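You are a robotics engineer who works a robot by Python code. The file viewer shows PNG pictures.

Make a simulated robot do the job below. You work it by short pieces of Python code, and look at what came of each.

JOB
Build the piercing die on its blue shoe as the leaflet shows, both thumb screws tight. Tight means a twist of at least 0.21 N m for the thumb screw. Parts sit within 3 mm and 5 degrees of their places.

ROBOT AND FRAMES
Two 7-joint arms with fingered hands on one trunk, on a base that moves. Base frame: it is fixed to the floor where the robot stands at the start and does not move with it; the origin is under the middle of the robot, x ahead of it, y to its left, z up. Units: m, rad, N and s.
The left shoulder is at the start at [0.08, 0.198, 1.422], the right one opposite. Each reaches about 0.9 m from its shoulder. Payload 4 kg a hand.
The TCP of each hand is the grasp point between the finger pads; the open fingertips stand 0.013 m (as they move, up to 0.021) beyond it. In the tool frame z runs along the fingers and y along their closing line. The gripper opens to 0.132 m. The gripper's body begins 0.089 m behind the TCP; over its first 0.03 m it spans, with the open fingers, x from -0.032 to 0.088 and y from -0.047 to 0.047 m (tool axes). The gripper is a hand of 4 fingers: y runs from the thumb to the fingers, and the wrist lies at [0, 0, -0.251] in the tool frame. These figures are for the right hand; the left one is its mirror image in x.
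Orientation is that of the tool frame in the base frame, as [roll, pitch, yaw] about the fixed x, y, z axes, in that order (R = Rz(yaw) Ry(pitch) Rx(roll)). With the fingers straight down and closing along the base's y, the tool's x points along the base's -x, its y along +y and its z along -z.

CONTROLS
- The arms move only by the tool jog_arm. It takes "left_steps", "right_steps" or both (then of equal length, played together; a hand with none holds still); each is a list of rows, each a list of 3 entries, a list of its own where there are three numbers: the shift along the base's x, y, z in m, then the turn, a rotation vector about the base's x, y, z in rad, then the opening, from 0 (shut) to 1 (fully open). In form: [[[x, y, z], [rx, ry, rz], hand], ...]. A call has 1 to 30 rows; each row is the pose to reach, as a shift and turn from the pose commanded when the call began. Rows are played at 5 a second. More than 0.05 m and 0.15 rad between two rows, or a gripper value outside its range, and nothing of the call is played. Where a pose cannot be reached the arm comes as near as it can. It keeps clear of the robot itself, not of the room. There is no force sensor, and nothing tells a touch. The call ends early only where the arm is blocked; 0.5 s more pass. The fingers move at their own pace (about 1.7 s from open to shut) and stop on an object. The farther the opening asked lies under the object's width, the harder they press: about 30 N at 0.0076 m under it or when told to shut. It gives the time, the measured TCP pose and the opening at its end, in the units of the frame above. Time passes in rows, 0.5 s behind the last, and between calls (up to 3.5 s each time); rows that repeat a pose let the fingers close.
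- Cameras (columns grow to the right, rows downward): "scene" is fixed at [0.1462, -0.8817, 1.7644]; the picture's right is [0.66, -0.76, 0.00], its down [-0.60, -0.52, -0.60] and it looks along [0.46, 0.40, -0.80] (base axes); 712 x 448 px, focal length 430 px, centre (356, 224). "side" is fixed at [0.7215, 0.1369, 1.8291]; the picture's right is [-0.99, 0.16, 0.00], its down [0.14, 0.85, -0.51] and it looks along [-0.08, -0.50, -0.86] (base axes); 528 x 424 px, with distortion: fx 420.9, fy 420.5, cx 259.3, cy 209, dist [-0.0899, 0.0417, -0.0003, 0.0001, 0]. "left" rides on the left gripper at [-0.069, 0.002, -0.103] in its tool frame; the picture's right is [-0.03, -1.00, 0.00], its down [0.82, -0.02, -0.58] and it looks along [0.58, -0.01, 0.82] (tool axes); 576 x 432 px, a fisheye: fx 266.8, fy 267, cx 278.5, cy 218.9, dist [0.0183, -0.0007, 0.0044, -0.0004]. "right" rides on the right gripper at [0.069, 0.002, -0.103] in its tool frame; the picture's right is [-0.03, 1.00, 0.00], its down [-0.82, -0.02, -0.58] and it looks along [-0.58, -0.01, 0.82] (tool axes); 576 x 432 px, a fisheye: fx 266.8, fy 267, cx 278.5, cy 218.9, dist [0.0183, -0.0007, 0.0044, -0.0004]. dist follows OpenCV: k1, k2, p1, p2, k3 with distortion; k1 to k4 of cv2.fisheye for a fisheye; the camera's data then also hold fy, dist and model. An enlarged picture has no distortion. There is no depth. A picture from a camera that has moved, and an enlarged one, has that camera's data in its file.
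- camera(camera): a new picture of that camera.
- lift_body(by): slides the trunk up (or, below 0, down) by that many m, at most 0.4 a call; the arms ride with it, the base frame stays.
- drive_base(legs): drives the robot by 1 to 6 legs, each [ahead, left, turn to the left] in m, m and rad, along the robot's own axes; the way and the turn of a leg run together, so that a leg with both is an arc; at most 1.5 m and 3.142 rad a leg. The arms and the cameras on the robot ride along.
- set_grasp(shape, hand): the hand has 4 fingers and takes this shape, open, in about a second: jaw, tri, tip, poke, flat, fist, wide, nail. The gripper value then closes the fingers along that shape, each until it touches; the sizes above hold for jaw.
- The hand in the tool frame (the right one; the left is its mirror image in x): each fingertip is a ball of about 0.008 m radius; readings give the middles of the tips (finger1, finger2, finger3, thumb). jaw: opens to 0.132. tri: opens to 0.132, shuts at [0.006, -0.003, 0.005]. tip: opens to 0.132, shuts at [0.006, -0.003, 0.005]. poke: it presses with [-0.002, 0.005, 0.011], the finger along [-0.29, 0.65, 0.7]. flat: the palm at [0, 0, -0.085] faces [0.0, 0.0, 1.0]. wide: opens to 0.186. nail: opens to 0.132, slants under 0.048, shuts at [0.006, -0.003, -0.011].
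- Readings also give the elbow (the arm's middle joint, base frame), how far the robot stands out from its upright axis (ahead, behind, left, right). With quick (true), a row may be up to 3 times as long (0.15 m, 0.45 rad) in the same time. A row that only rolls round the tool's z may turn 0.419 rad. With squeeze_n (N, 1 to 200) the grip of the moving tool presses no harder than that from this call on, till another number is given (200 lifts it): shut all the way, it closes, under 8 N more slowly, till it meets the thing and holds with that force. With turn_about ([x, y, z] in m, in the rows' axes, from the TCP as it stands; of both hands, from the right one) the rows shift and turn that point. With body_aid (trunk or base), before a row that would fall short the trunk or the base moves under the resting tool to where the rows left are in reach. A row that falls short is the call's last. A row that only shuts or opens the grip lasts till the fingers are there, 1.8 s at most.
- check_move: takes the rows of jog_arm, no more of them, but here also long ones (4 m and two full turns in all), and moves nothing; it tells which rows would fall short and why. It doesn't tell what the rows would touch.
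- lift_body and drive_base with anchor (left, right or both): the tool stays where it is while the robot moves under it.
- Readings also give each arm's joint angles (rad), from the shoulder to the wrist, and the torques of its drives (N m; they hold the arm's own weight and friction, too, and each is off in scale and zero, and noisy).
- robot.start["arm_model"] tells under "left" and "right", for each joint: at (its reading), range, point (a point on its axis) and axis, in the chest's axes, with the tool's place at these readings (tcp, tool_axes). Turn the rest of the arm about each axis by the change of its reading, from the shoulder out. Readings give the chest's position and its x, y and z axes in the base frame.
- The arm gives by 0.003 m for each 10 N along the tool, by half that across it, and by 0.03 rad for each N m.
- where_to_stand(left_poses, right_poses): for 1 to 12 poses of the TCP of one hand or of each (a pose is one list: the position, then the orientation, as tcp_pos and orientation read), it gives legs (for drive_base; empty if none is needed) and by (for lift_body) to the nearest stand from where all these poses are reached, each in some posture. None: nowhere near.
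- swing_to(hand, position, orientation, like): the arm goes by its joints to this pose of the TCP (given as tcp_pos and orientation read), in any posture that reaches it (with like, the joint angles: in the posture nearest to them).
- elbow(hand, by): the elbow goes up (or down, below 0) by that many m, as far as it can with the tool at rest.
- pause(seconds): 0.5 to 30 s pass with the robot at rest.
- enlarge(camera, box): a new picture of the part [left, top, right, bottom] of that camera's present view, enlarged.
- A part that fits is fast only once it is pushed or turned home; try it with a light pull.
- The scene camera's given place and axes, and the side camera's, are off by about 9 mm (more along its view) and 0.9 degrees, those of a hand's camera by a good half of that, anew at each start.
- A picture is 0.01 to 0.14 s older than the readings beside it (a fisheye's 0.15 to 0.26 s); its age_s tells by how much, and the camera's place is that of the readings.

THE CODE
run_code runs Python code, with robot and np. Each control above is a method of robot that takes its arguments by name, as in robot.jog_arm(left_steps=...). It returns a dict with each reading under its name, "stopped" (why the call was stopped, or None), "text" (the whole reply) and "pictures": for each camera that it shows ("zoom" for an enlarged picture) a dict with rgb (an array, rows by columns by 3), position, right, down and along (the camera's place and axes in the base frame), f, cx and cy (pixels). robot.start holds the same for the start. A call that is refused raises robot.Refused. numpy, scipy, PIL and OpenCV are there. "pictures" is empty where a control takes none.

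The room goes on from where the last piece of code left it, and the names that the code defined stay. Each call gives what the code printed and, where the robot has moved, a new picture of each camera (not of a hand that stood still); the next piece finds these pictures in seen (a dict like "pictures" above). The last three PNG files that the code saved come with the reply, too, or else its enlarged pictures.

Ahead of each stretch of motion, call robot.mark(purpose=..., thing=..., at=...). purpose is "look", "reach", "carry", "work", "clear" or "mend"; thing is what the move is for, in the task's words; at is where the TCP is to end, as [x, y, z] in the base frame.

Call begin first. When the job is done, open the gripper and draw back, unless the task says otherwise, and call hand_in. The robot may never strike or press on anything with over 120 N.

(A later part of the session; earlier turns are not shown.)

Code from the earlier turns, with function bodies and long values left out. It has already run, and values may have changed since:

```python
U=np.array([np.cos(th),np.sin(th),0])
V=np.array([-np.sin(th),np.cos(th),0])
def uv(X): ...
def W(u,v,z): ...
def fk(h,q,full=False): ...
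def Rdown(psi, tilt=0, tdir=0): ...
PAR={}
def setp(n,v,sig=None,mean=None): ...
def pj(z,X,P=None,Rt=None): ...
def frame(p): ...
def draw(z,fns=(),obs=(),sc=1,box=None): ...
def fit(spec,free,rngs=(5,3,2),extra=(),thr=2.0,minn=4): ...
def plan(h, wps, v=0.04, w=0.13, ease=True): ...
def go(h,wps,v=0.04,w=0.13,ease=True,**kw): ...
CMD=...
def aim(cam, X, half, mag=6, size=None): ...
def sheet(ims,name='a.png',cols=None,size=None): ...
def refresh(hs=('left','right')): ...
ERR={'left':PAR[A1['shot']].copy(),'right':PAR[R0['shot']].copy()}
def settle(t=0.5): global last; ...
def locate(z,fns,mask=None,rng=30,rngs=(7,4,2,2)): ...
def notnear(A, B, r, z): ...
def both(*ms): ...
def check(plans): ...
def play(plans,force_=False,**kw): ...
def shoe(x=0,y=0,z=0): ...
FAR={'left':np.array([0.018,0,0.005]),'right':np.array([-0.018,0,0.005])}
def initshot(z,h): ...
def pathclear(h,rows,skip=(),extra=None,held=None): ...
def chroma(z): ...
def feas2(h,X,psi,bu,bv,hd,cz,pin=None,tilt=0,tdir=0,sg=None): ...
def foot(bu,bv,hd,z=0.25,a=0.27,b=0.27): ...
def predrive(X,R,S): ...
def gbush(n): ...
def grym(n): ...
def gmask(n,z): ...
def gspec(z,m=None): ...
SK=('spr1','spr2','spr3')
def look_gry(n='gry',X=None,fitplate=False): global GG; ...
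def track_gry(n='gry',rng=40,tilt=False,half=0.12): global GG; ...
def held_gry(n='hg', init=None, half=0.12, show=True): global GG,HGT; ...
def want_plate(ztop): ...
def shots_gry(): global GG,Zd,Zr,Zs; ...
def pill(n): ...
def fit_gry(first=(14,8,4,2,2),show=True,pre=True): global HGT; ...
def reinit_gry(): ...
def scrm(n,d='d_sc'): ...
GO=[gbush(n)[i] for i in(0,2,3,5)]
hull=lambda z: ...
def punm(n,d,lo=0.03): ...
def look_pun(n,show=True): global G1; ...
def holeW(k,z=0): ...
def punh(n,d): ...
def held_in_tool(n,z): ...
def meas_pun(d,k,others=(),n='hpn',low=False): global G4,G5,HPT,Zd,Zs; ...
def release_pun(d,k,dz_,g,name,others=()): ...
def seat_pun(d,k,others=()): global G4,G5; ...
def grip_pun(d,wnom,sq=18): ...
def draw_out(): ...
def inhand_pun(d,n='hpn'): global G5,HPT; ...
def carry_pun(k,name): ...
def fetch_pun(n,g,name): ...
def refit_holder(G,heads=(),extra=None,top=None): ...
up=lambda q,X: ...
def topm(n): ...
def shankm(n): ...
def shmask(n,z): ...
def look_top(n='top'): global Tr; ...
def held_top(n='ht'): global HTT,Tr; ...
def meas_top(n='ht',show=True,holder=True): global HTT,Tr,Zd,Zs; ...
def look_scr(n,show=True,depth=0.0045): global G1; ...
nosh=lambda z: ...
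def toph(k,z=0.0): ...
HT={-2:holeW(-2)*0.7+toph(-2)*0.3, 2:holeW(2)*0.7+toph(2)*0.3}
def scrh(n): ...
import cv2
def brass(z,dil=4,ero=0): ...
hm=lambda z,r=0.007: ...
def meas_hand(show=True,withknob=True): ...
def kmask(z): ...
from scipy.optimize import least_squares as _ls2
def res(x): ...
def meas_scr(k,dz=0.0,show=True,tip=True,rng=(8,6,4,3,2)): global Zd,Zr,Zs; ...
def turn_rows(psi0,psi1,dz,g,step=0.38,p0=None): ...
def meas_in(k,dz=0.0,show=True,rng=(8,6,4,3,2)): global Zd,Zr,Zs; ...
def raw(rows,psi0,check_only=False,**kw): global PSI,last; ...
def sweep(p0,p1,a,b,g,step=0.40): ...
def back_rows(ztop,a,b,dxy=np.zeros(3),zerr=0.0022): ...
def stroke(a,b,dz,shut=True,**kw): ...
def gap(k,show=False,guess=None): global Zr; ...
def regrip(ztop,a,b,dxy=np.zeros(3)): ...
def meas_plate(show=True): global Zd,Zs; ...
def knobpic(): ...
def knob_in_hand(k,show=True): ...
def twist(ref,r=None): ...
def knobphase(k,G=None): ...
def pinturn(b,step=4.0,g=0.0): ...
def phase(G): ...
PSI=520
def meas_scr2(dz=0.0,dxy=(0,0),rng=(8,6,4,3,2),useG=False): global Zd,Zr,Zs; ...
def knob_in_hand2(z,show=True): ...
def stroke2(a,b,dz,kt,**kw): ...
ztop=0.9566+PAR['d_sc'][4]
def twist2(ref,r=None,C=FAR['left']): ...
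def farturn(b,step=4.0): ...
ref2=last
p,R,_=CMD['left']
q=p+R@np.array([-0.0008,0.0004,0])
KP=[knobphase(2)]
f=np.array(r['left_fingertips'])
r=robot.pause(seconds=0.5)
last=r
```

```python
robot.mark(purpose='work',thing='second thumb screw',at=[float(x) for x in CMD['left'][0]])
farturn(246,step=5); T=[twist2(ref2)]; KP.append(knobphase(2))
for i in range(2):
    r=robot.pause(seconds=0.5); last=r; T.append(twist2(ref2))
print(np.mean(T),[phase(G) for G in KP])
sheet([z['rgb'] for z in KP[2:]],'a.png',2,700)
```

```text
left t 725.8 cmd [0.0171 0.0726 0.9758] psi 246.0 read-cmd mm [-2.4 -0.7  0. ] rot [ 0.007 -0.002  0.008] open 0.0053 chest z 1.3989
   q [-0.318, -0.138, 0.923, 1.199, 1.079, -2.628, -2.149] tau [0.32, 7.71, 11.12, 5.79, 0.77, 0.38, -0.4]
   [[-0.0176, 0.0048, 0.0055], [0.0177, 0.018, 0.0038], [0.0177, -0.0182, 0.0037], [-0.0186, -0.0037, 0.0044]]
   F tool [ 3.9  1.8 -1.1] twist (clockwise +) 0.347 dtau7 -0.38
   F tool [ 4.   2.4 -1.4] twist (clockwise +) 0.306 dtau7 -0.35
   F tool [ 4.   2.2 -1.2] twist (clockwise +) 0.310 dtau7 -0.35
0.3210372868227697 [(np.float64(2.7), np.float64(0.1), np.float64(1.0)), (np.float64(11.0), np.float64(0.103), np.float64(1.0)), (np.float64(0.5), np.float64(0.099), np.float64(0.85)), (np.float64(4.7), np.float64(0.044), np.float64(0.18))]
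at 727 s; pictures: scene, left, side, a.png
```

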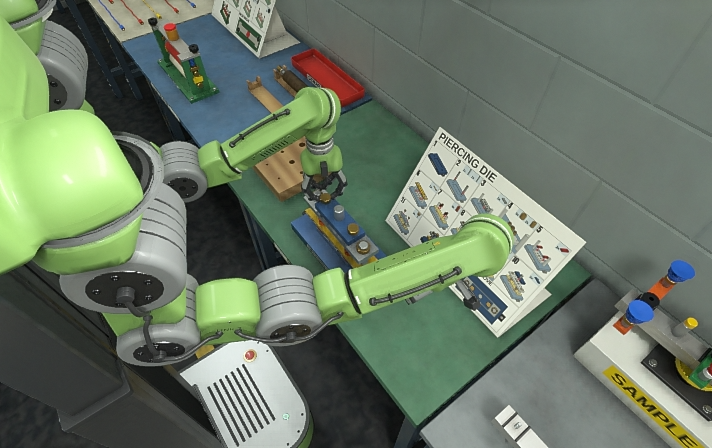

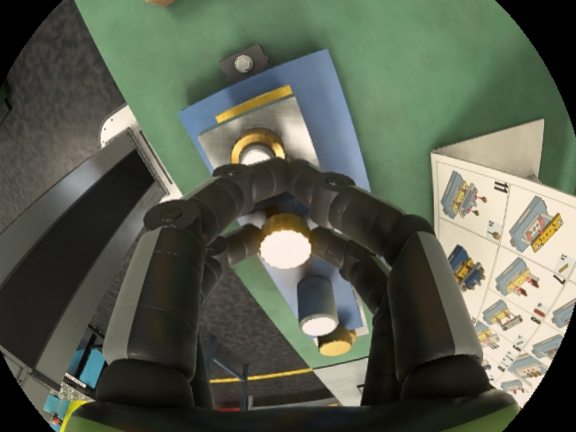

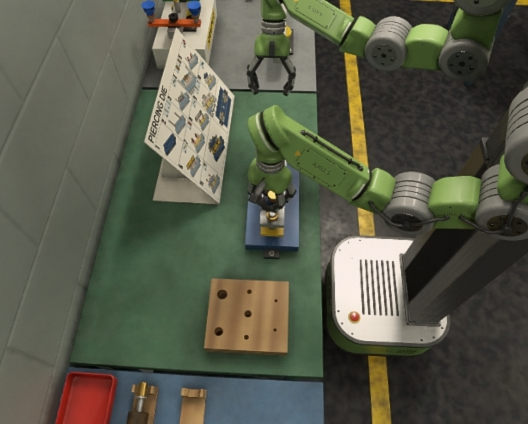

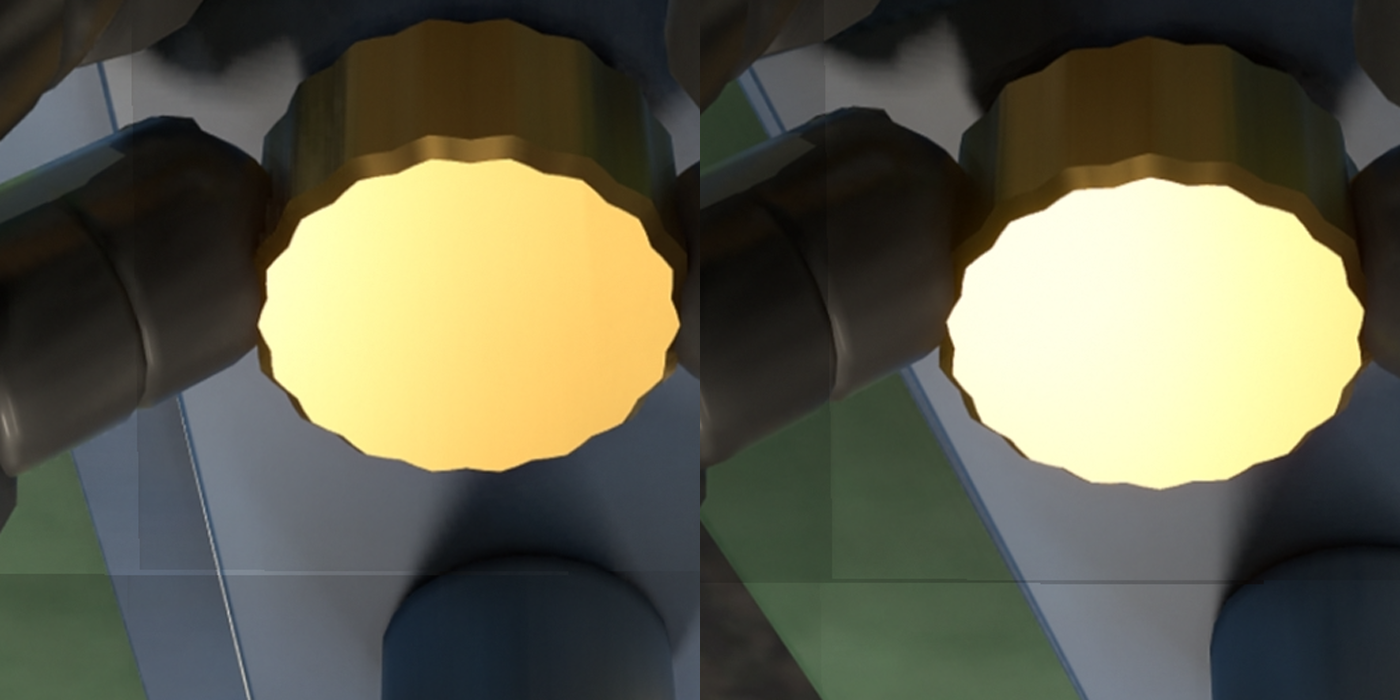

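```python
p,R,_=CMD['left']
end=W(-0.01,0.20,1.10)
robot.mark(purpose='clear',thing='second thumb screw',at=[float(x) for x in end])
r=raw([(p,246,0.040)],246); print(r['left_fingertips'])
f=np.array(r['left_fingertips']); assert f[1,1]>0.024 and f[2,1]<-0.024
KP.append(knobphase(2))
wps=[(p+[0,0,0.02],R,0.040,0.012),(p+[0,0,0.05]+0.015*V,R,0.05,0.03),(end,R,0.10)]
rows=plan('left',wps,v=0.035); print(check({'left':rows})); pathclear('left',rows,skip=SK)
r=play({'left':rows})
sheet([z['rgb'] for z in KP[3:]],'a.png',2,700)
```

```text
left t 728.1 cmd [0.0171 0.0726 0.9758] psi 246.0 read-cmd mm [-1.7 -1.9  1.2] rot [ 0.006 -0.001 -0.005] open 0.0411 chest z 1.3989
   q [-0.318, -0.133, 0.922, 1.197, 1.082, -2.63, -2.157] tau [2.14, 8.41, 12.01, 5.52, -0.19, 0.0, 0.04]
[[-0.0185, 0.0274, 0.0053], [0.0181, 0.0282, 0.0053], [0.0179, -0.0281, 0.0049], [-0.0179, -0.0283, 0.0049]]
(False, 'left hand would fall short: row 7, 8 (row 7: joint 3, 6 at its end (1 is at the shoulder); short by 0.024 m and 0.0 rad; no clear posture reaches the last pose from here; it does with the base -0.071 m ahead and 0.071 to the left; it does with the tool turned by [-0.157, -0.209, 0.0] rad about the base axes; with body_aid the robot looks for a place from which the rows are in reach)')
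{'pB': (9, 0)} rows 8
Traceback (most recent call last):
  File "code367", line 9, in <module>
    r=play({'left':rows})
  File "code57", line 12, in play
    if not ok and not force_: raise RuntimeError('not played: '+t)
                              ^^^^^^^^^^^^^^^^^^^^^^^^^^^^^^^^^^^^
RuntimeError: not played: left hand would fall short: row 7, 8 (row 7: joint 3, 6 at its end (1 is at the shoulder); short by 0.024 m and 0.0 rad; no clear posture reaches the last pose from here; it does with the base -0.071 m ahead and 0.071 to the left; it does with the tool turned by [-0.157, -0.209, 0.0] rad about the base axes; with body_aid the robot looks for a place from which the rows are in reach)
at 728 s; pictures: scene, left, side, 7821_zoom.png, 7822_zoom.png, 7823_zoom.png
```

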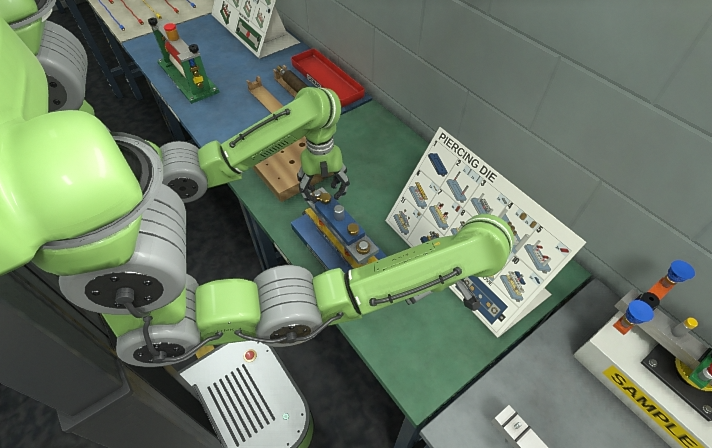

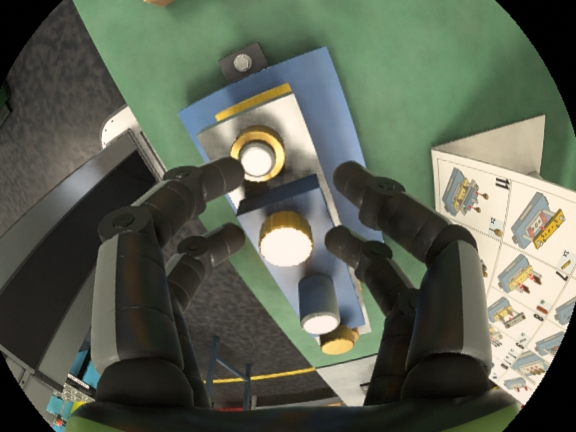

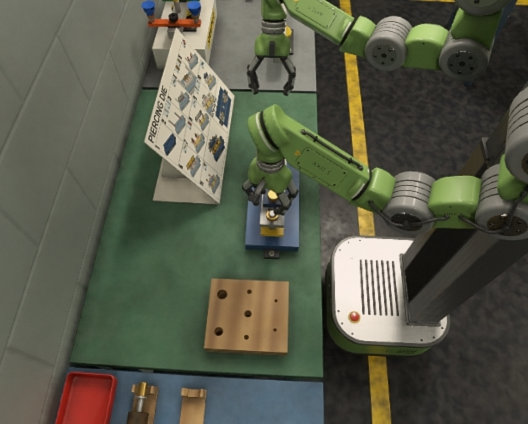

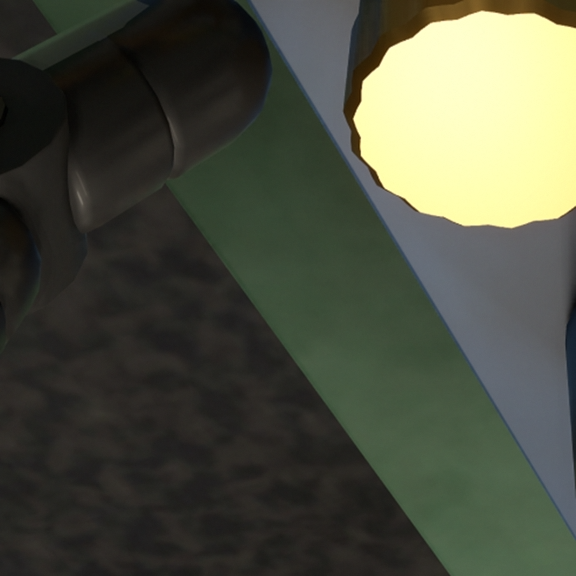

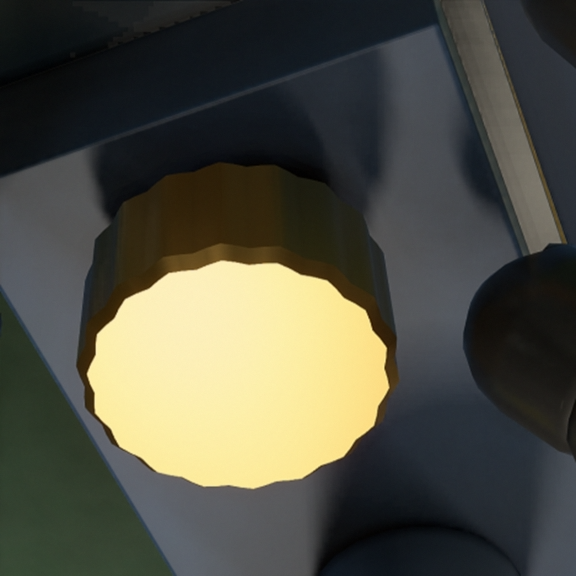

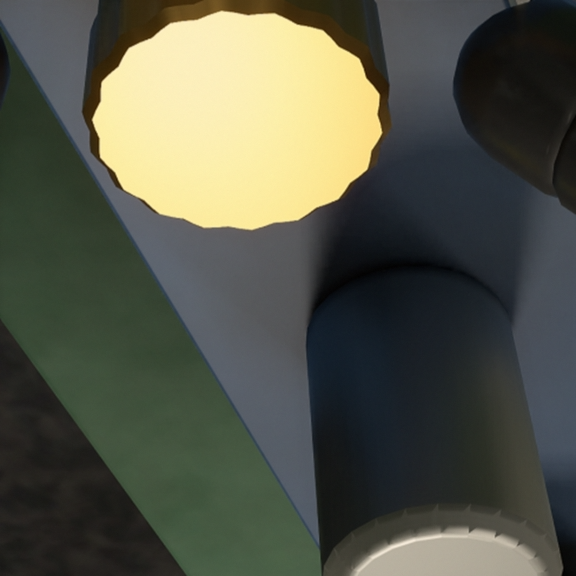

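```python
def phase2(G,o=None):
    a=G['rgb'].astype(float); a=cv2.GaussianBlur(a,(0,0),1.0)
    o=frame(PAR['hs'])[0] if o is None else o
    c=np.round(pj(G,o)).astype(int)
    m=(a[...,0]>0.72*a[c[1],c[0],0])&(a[...,1]>0.6*a[c[1],c[0],1])
    n,lab=cv2.connectedComponents(cv2.erode(m.astype(np.uint8),np.ones((3,3),np.uint8))); mk=lab==lab[c[1],c[0]]
    cs=max(cv2.findContours(mk.astype(np.uint8),cv2.RETR_EXTERNAL,cv2.CHAIN_APPROX_NONE)[0],key=len)[:,0,:].astype(float)
    g=np.array([[x,y] for x in np.linspace(-0.02,0.02,9) for y in np.linspace(-0.02,0.02,9)])
    Hm,_=cv2.findHomography(pj(G,o+np.c_[g,np.zeros(len(g))]).astype(np.float32),g.astype(np.float32))
    w=cv2.perspectiveTransform(cs[None].astype(np.float32),Hm)[0].astype(float)
    f=lambda x: np.hypot(w[:,0]-x[0],w[:,1]-x[1])-x[2]
    x=_ls2(f,[0,0,0.0127],loss='cauchy',f_scale=0.0003,x_scale=0.001).x
    e=f(x); ok=np.abs(e)<0.0005; an=np.arctan2(w[:,1]-x[1],w[:,0]-x[0]); z=(e[ok]*np.exp(1j*18*an[ok])).mean()
    return float(round(np.degrees(np.angle(z))/18%20,1)), float(round(abs(z)*1e3,3)), float(round(ok.mean(),2))
print([phase2(G) for G in KP])
p,R,_=CMD['left']
for end,Re in ((W(0.02,0.24,1.06),Rdown(265)),(W(0.02,0.24,1.06),Rdown(265,20,270)),(W(0.03,0.22,1.05),Rdown(270))):
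    wps=[(p+[0,0,0.02],R,0.040,0.012),(p+[0,0,0.045]+0.015*V,R,0.05,0.03),(end,Re,0.10)]
    rows=plan('left',wps,v=0.035); print(np.round(Re[:,2],2),check({'left':rows})); pathclear('left',rows,skip=SK)
sheet([z['rgb'] for z in KP[3:]],'a.png',2,700)
```

```text
[(2.8, 0.101, 1.0), (11.0, 0.102, 1.0), (0.3, 0.104, 1.0), (17.3, 0.104, 1.0), (1.8, 0.103, 1.0)]
[ 0.  0. -1.] (True, 'every row is in reach')
{'pB': (9, 0)} rows 9
[-0.07 -0.33 -0.94] (True, 'every row is in reach')
{'pB': (9, 0)} rows 9
[ 0.  0. -1.] (True, 'every row is in reach')
{'pB': (9, 0)} rows 8
at 728 s; pictures: scene, side, a.png
```

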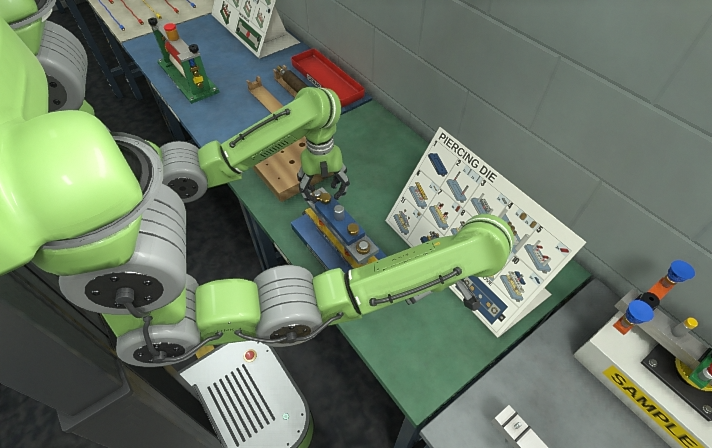

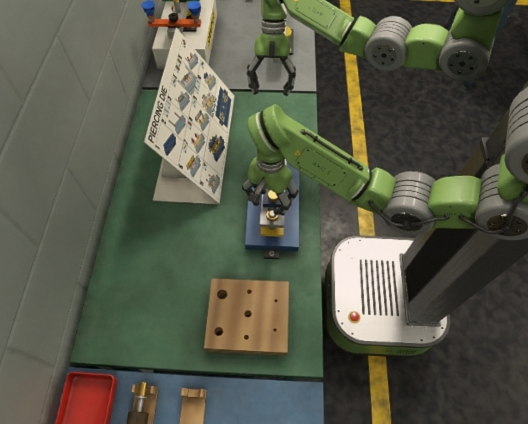

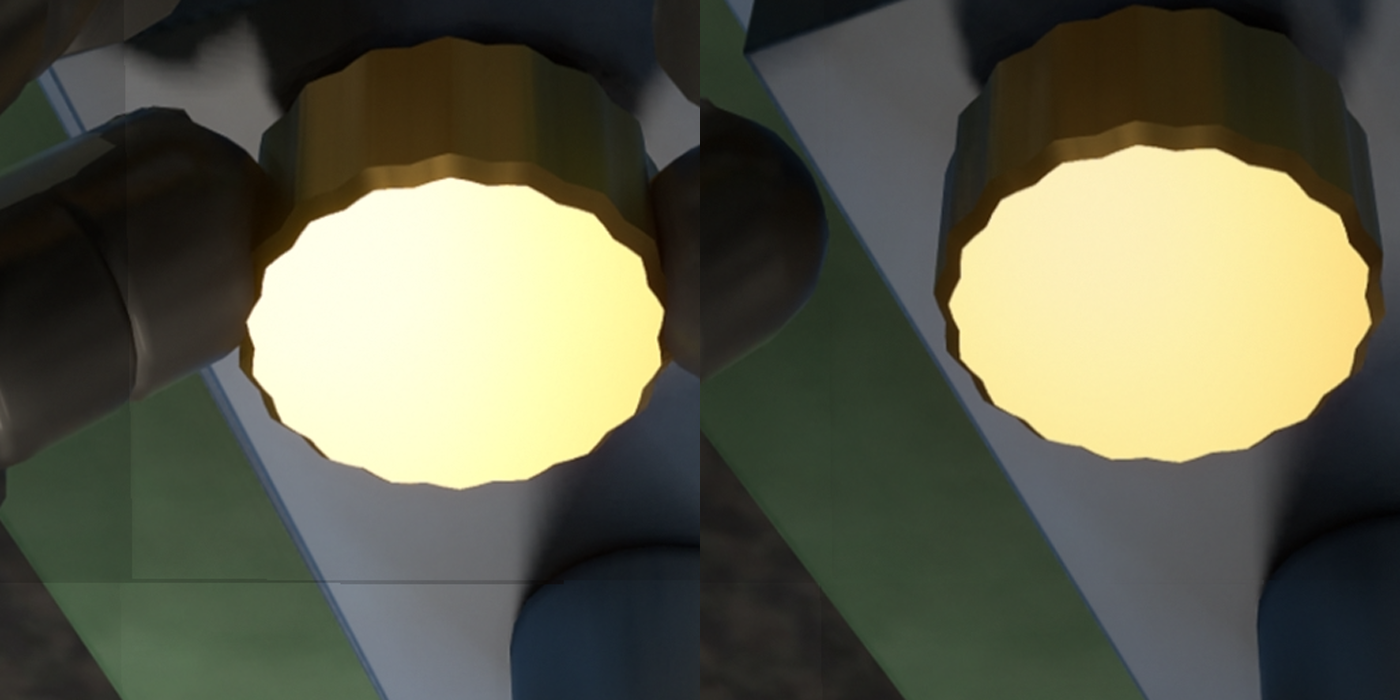

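```python
p,R,_=CMD['left']; end=W(0.02,0.24,1.06)
robot.mark(purpose='clear',thing='second thumb screw',at=[float(x) for x in end])
wps=[(p+[0,0,0.02],R,0.040,0.012),(p+[0,0,0.045]+0.015*V,R,0.05,0.03),(end,Rdown(265),0.10)]
r=go('left',wps,v=0.035); settle()
meas_plate(False)
X=W(0.005,-0.004,0.91)
Zs=aim('scene',X,0.17); Zd=aim('side',X,0.17)
sheet([Zs['rgb'],Zd['rgb']],'a.png',2,1000)
refresh(('left',)); G=aim('left',W(0.005,0.03,0.92),0.11); Zr=aim('right',W(0.005,-0.07,0.92),0.10)
sheet([np.rot90(G['rgb'],2).copy(),np.rot90(Zr['rgb'],2).copy()],'b.png',2,1000)
```

```text
left t 730.9 cmd [0.02 0.24 1.06] psi 265.0 read-cmd mm [-0.3 -2.2  0.6] rot [ 0.003 -0.    -0.011] open 0.0956 chest z 1.405
   q [0.093, -0.314, 1.414, 0.96, 1.285, -2.854, -2.04] tau [2.12, 7.6, 12.65, 5.41, -0.32, 0.09, 0.03]
top [ 0.0059 -0.0043  0.9568  1.5675  0.0014  0.0004] holder [ 0.0055 -0.0047  0.9388  1.5631 -0.0031  0.0005] []
-2 top hole [  5.72 -62.28 956.68] holder hole [  5.1  -62.88 939.02]
2 top hole [  6.1   53.72 956.84] holder hole [  5.99  53.51 938.66]
at 731 s; pictures: scene, left, side, a.png, b.png
```

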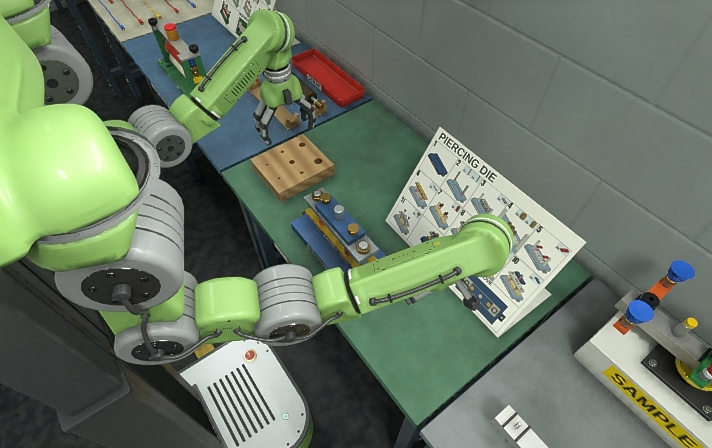

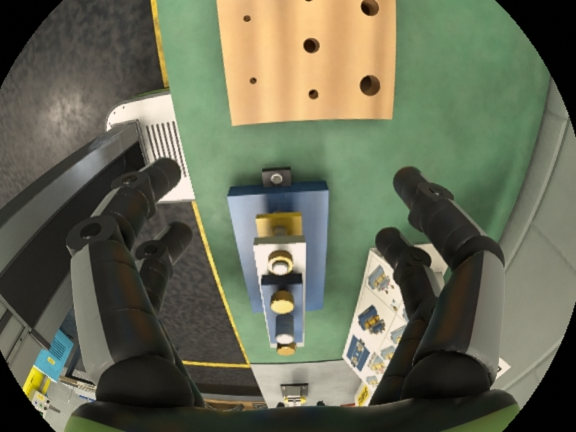

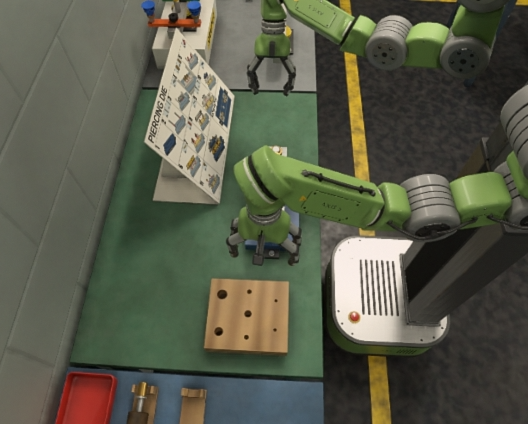

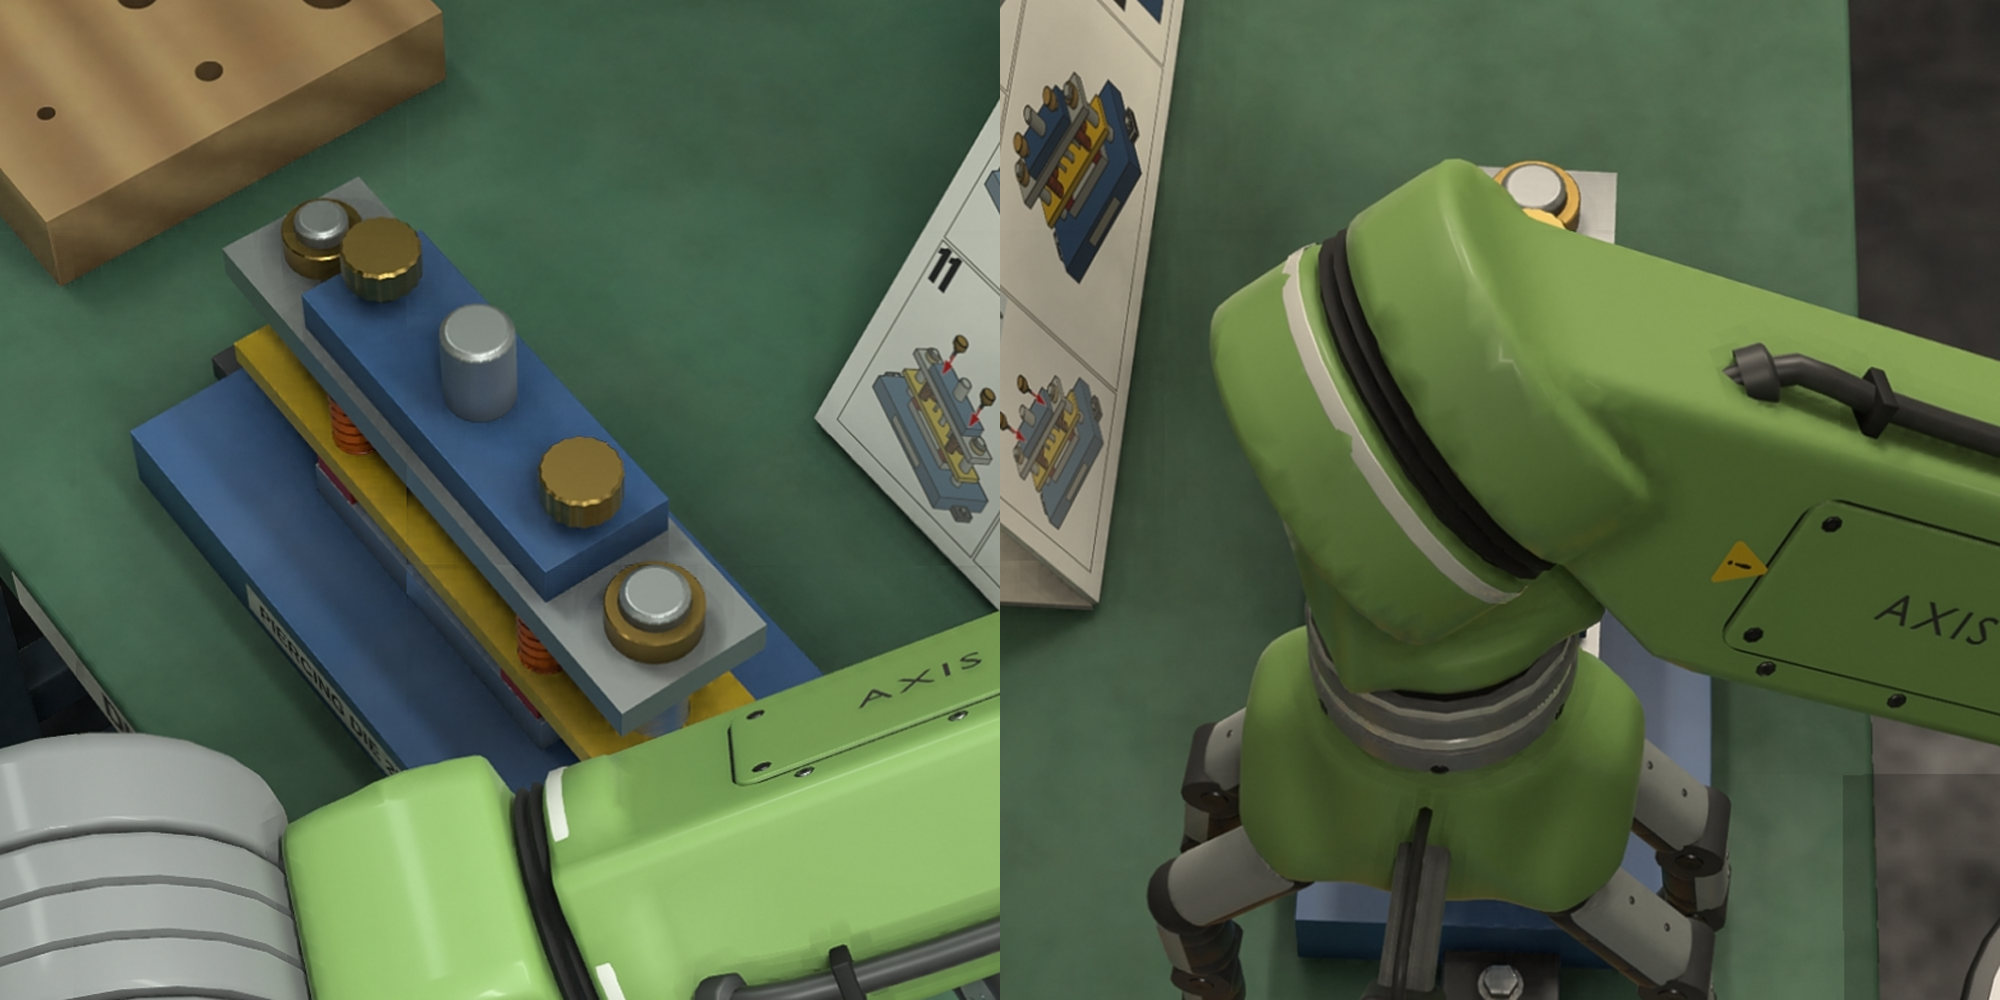

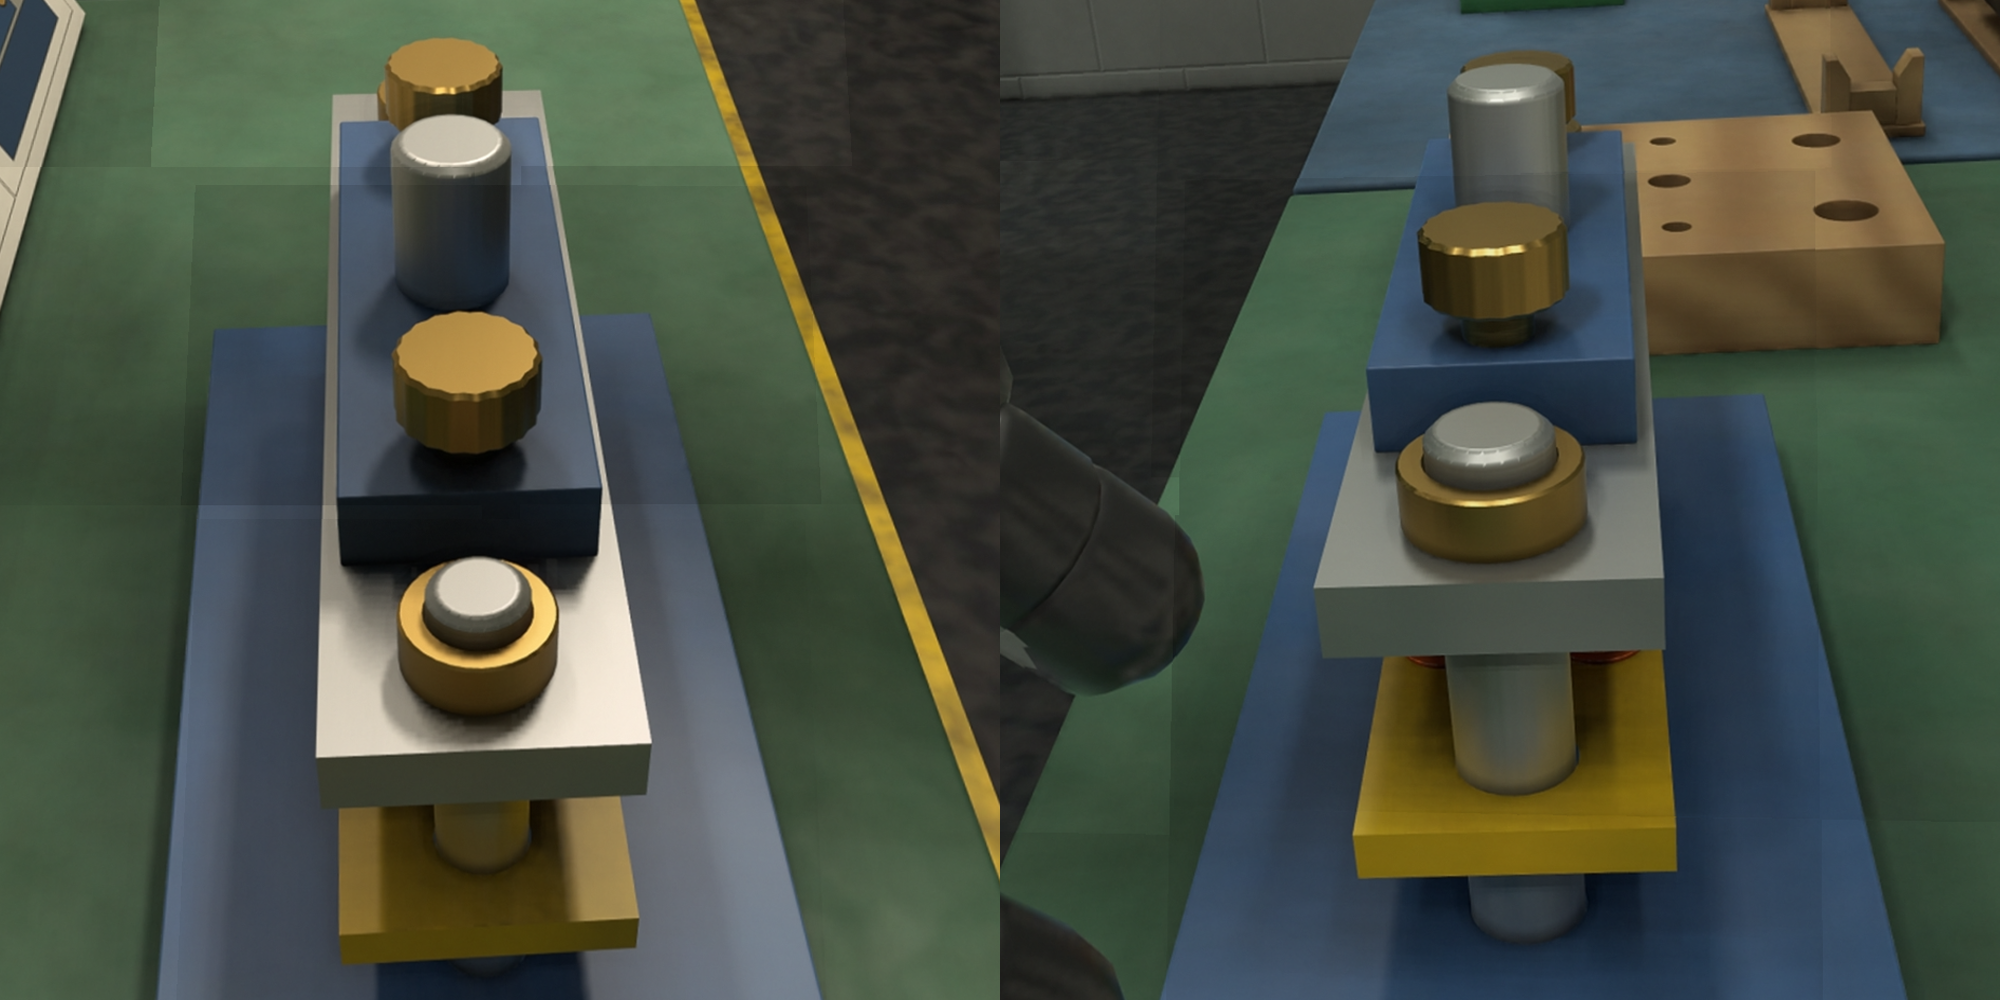

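```python
print('shoe centre',np.round(uv(shoe(0,0,0))*1000,1),'holder',np.round(PAR['gS'][:3]*1000,1),'top',np.round(PAR['ht'][:3]*1000,1))
G4=aim('left',W(0.005,0.03,0.93),0.12); initshot(G4,'left')
kn=lambda z: both(*[notnear(HT[k]+[0,0,0.008],HT[k]+[0,0,0.018],0.016,z) for k in (-2,2)],notnear(W(0.006,-0.004,0.9565),W(0.006,-0.004,0.985),0.014,z))
ERR['left']=np.array([0.003,0,-0.009,-0.003,-0.0015,0.001])
e=locate(G4,topm('ht')[:4]+GO,kn(G4),30,(8,4,2,2))
ims=[]
for k in (-2,2):
    h=uv(holeW(k)); setp('kk',[h[0],h[1],0.9567+PAR['d_sc'][4],0.2147,0,0],[0.0006,0.0006,0.003,0.0001,0.001,0.001])
    o=frame(PAR['kk'])[0]
    Zs=aim('scene',o-[0,0,0.005],0.025); G=aim('left',o-[0,0,0.005],0.025); M=scrm('kk')
    eo,sd=fit([(Zs,M,brass(Zs)),(G,M,brass(G))],['kk'],(8,5,3,2),thr=1.0,minn=3)
    print(k,'knob top over plate %.1f mm'%((PAR['kk'][2]-PAR['ht'][2])*1000),'off its hole',np.round((PAR['kk'][:2]-h[:2])*1000,1),'phase',phase2(G,frame(PAR['kk'])[0]))
    ims+=[draw(Zs,M,eo),draw(G,M,eo)]
sheet(ims,'a.png',4,490)
```

```text
shoe centre [  5.4  -5.2 850.5] holder [  5.5  -4.7 938.8] top [  5.9  -4.3 956.8]
locate ('left', 730.9) [ 3.1  1.1 -9.9 -2.4 -3.   1.5] sd [1.1 2.1 0.7 0.3 0.2 0.5] n 90 med 0.29 coarse [-3 -6]
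-2 knob top over plate 22.2 mm off its hole [ 0.2 -0. ] phase (5.9, 0.06, 0.8)
2 knob top over plate 22.2 mm off its hole [ 0.1 -0.4] phase (2.3, 0.09, 1.0)
at 731 s; pictures: a.png
```

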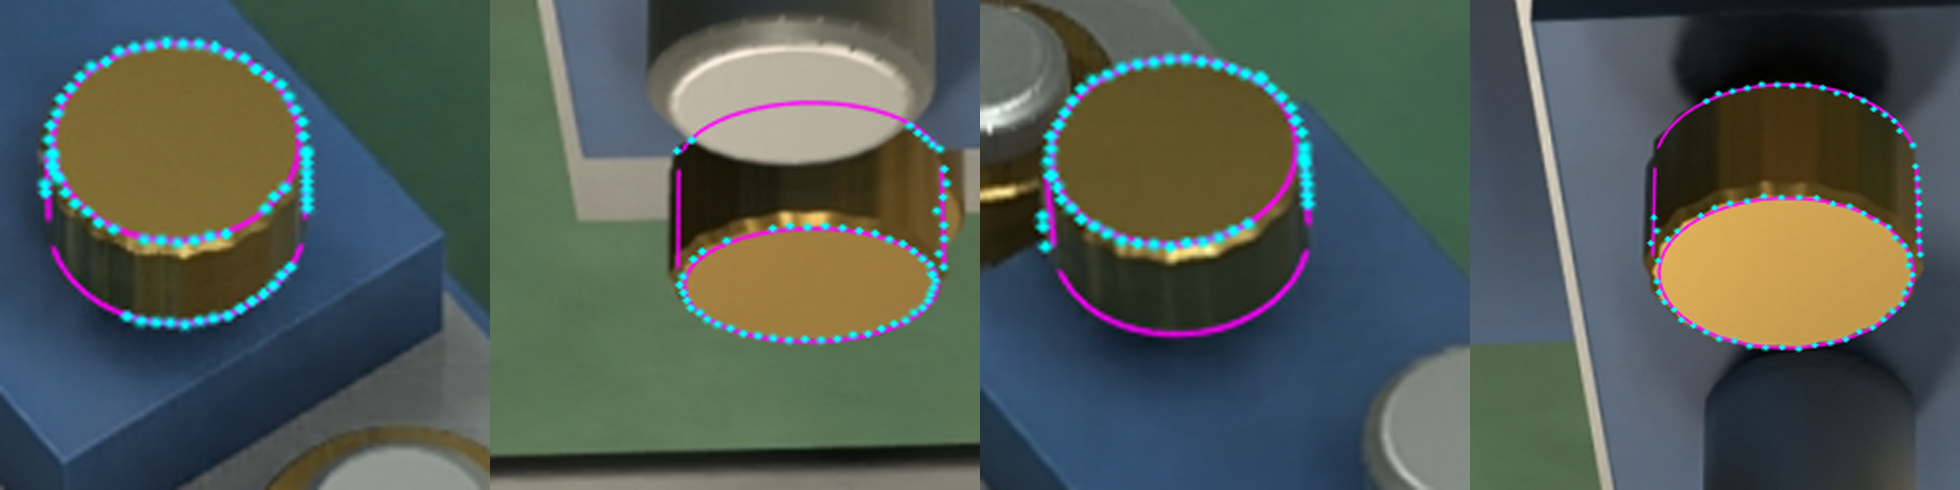

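Request:
hand_in()

```text
Handed in.
```

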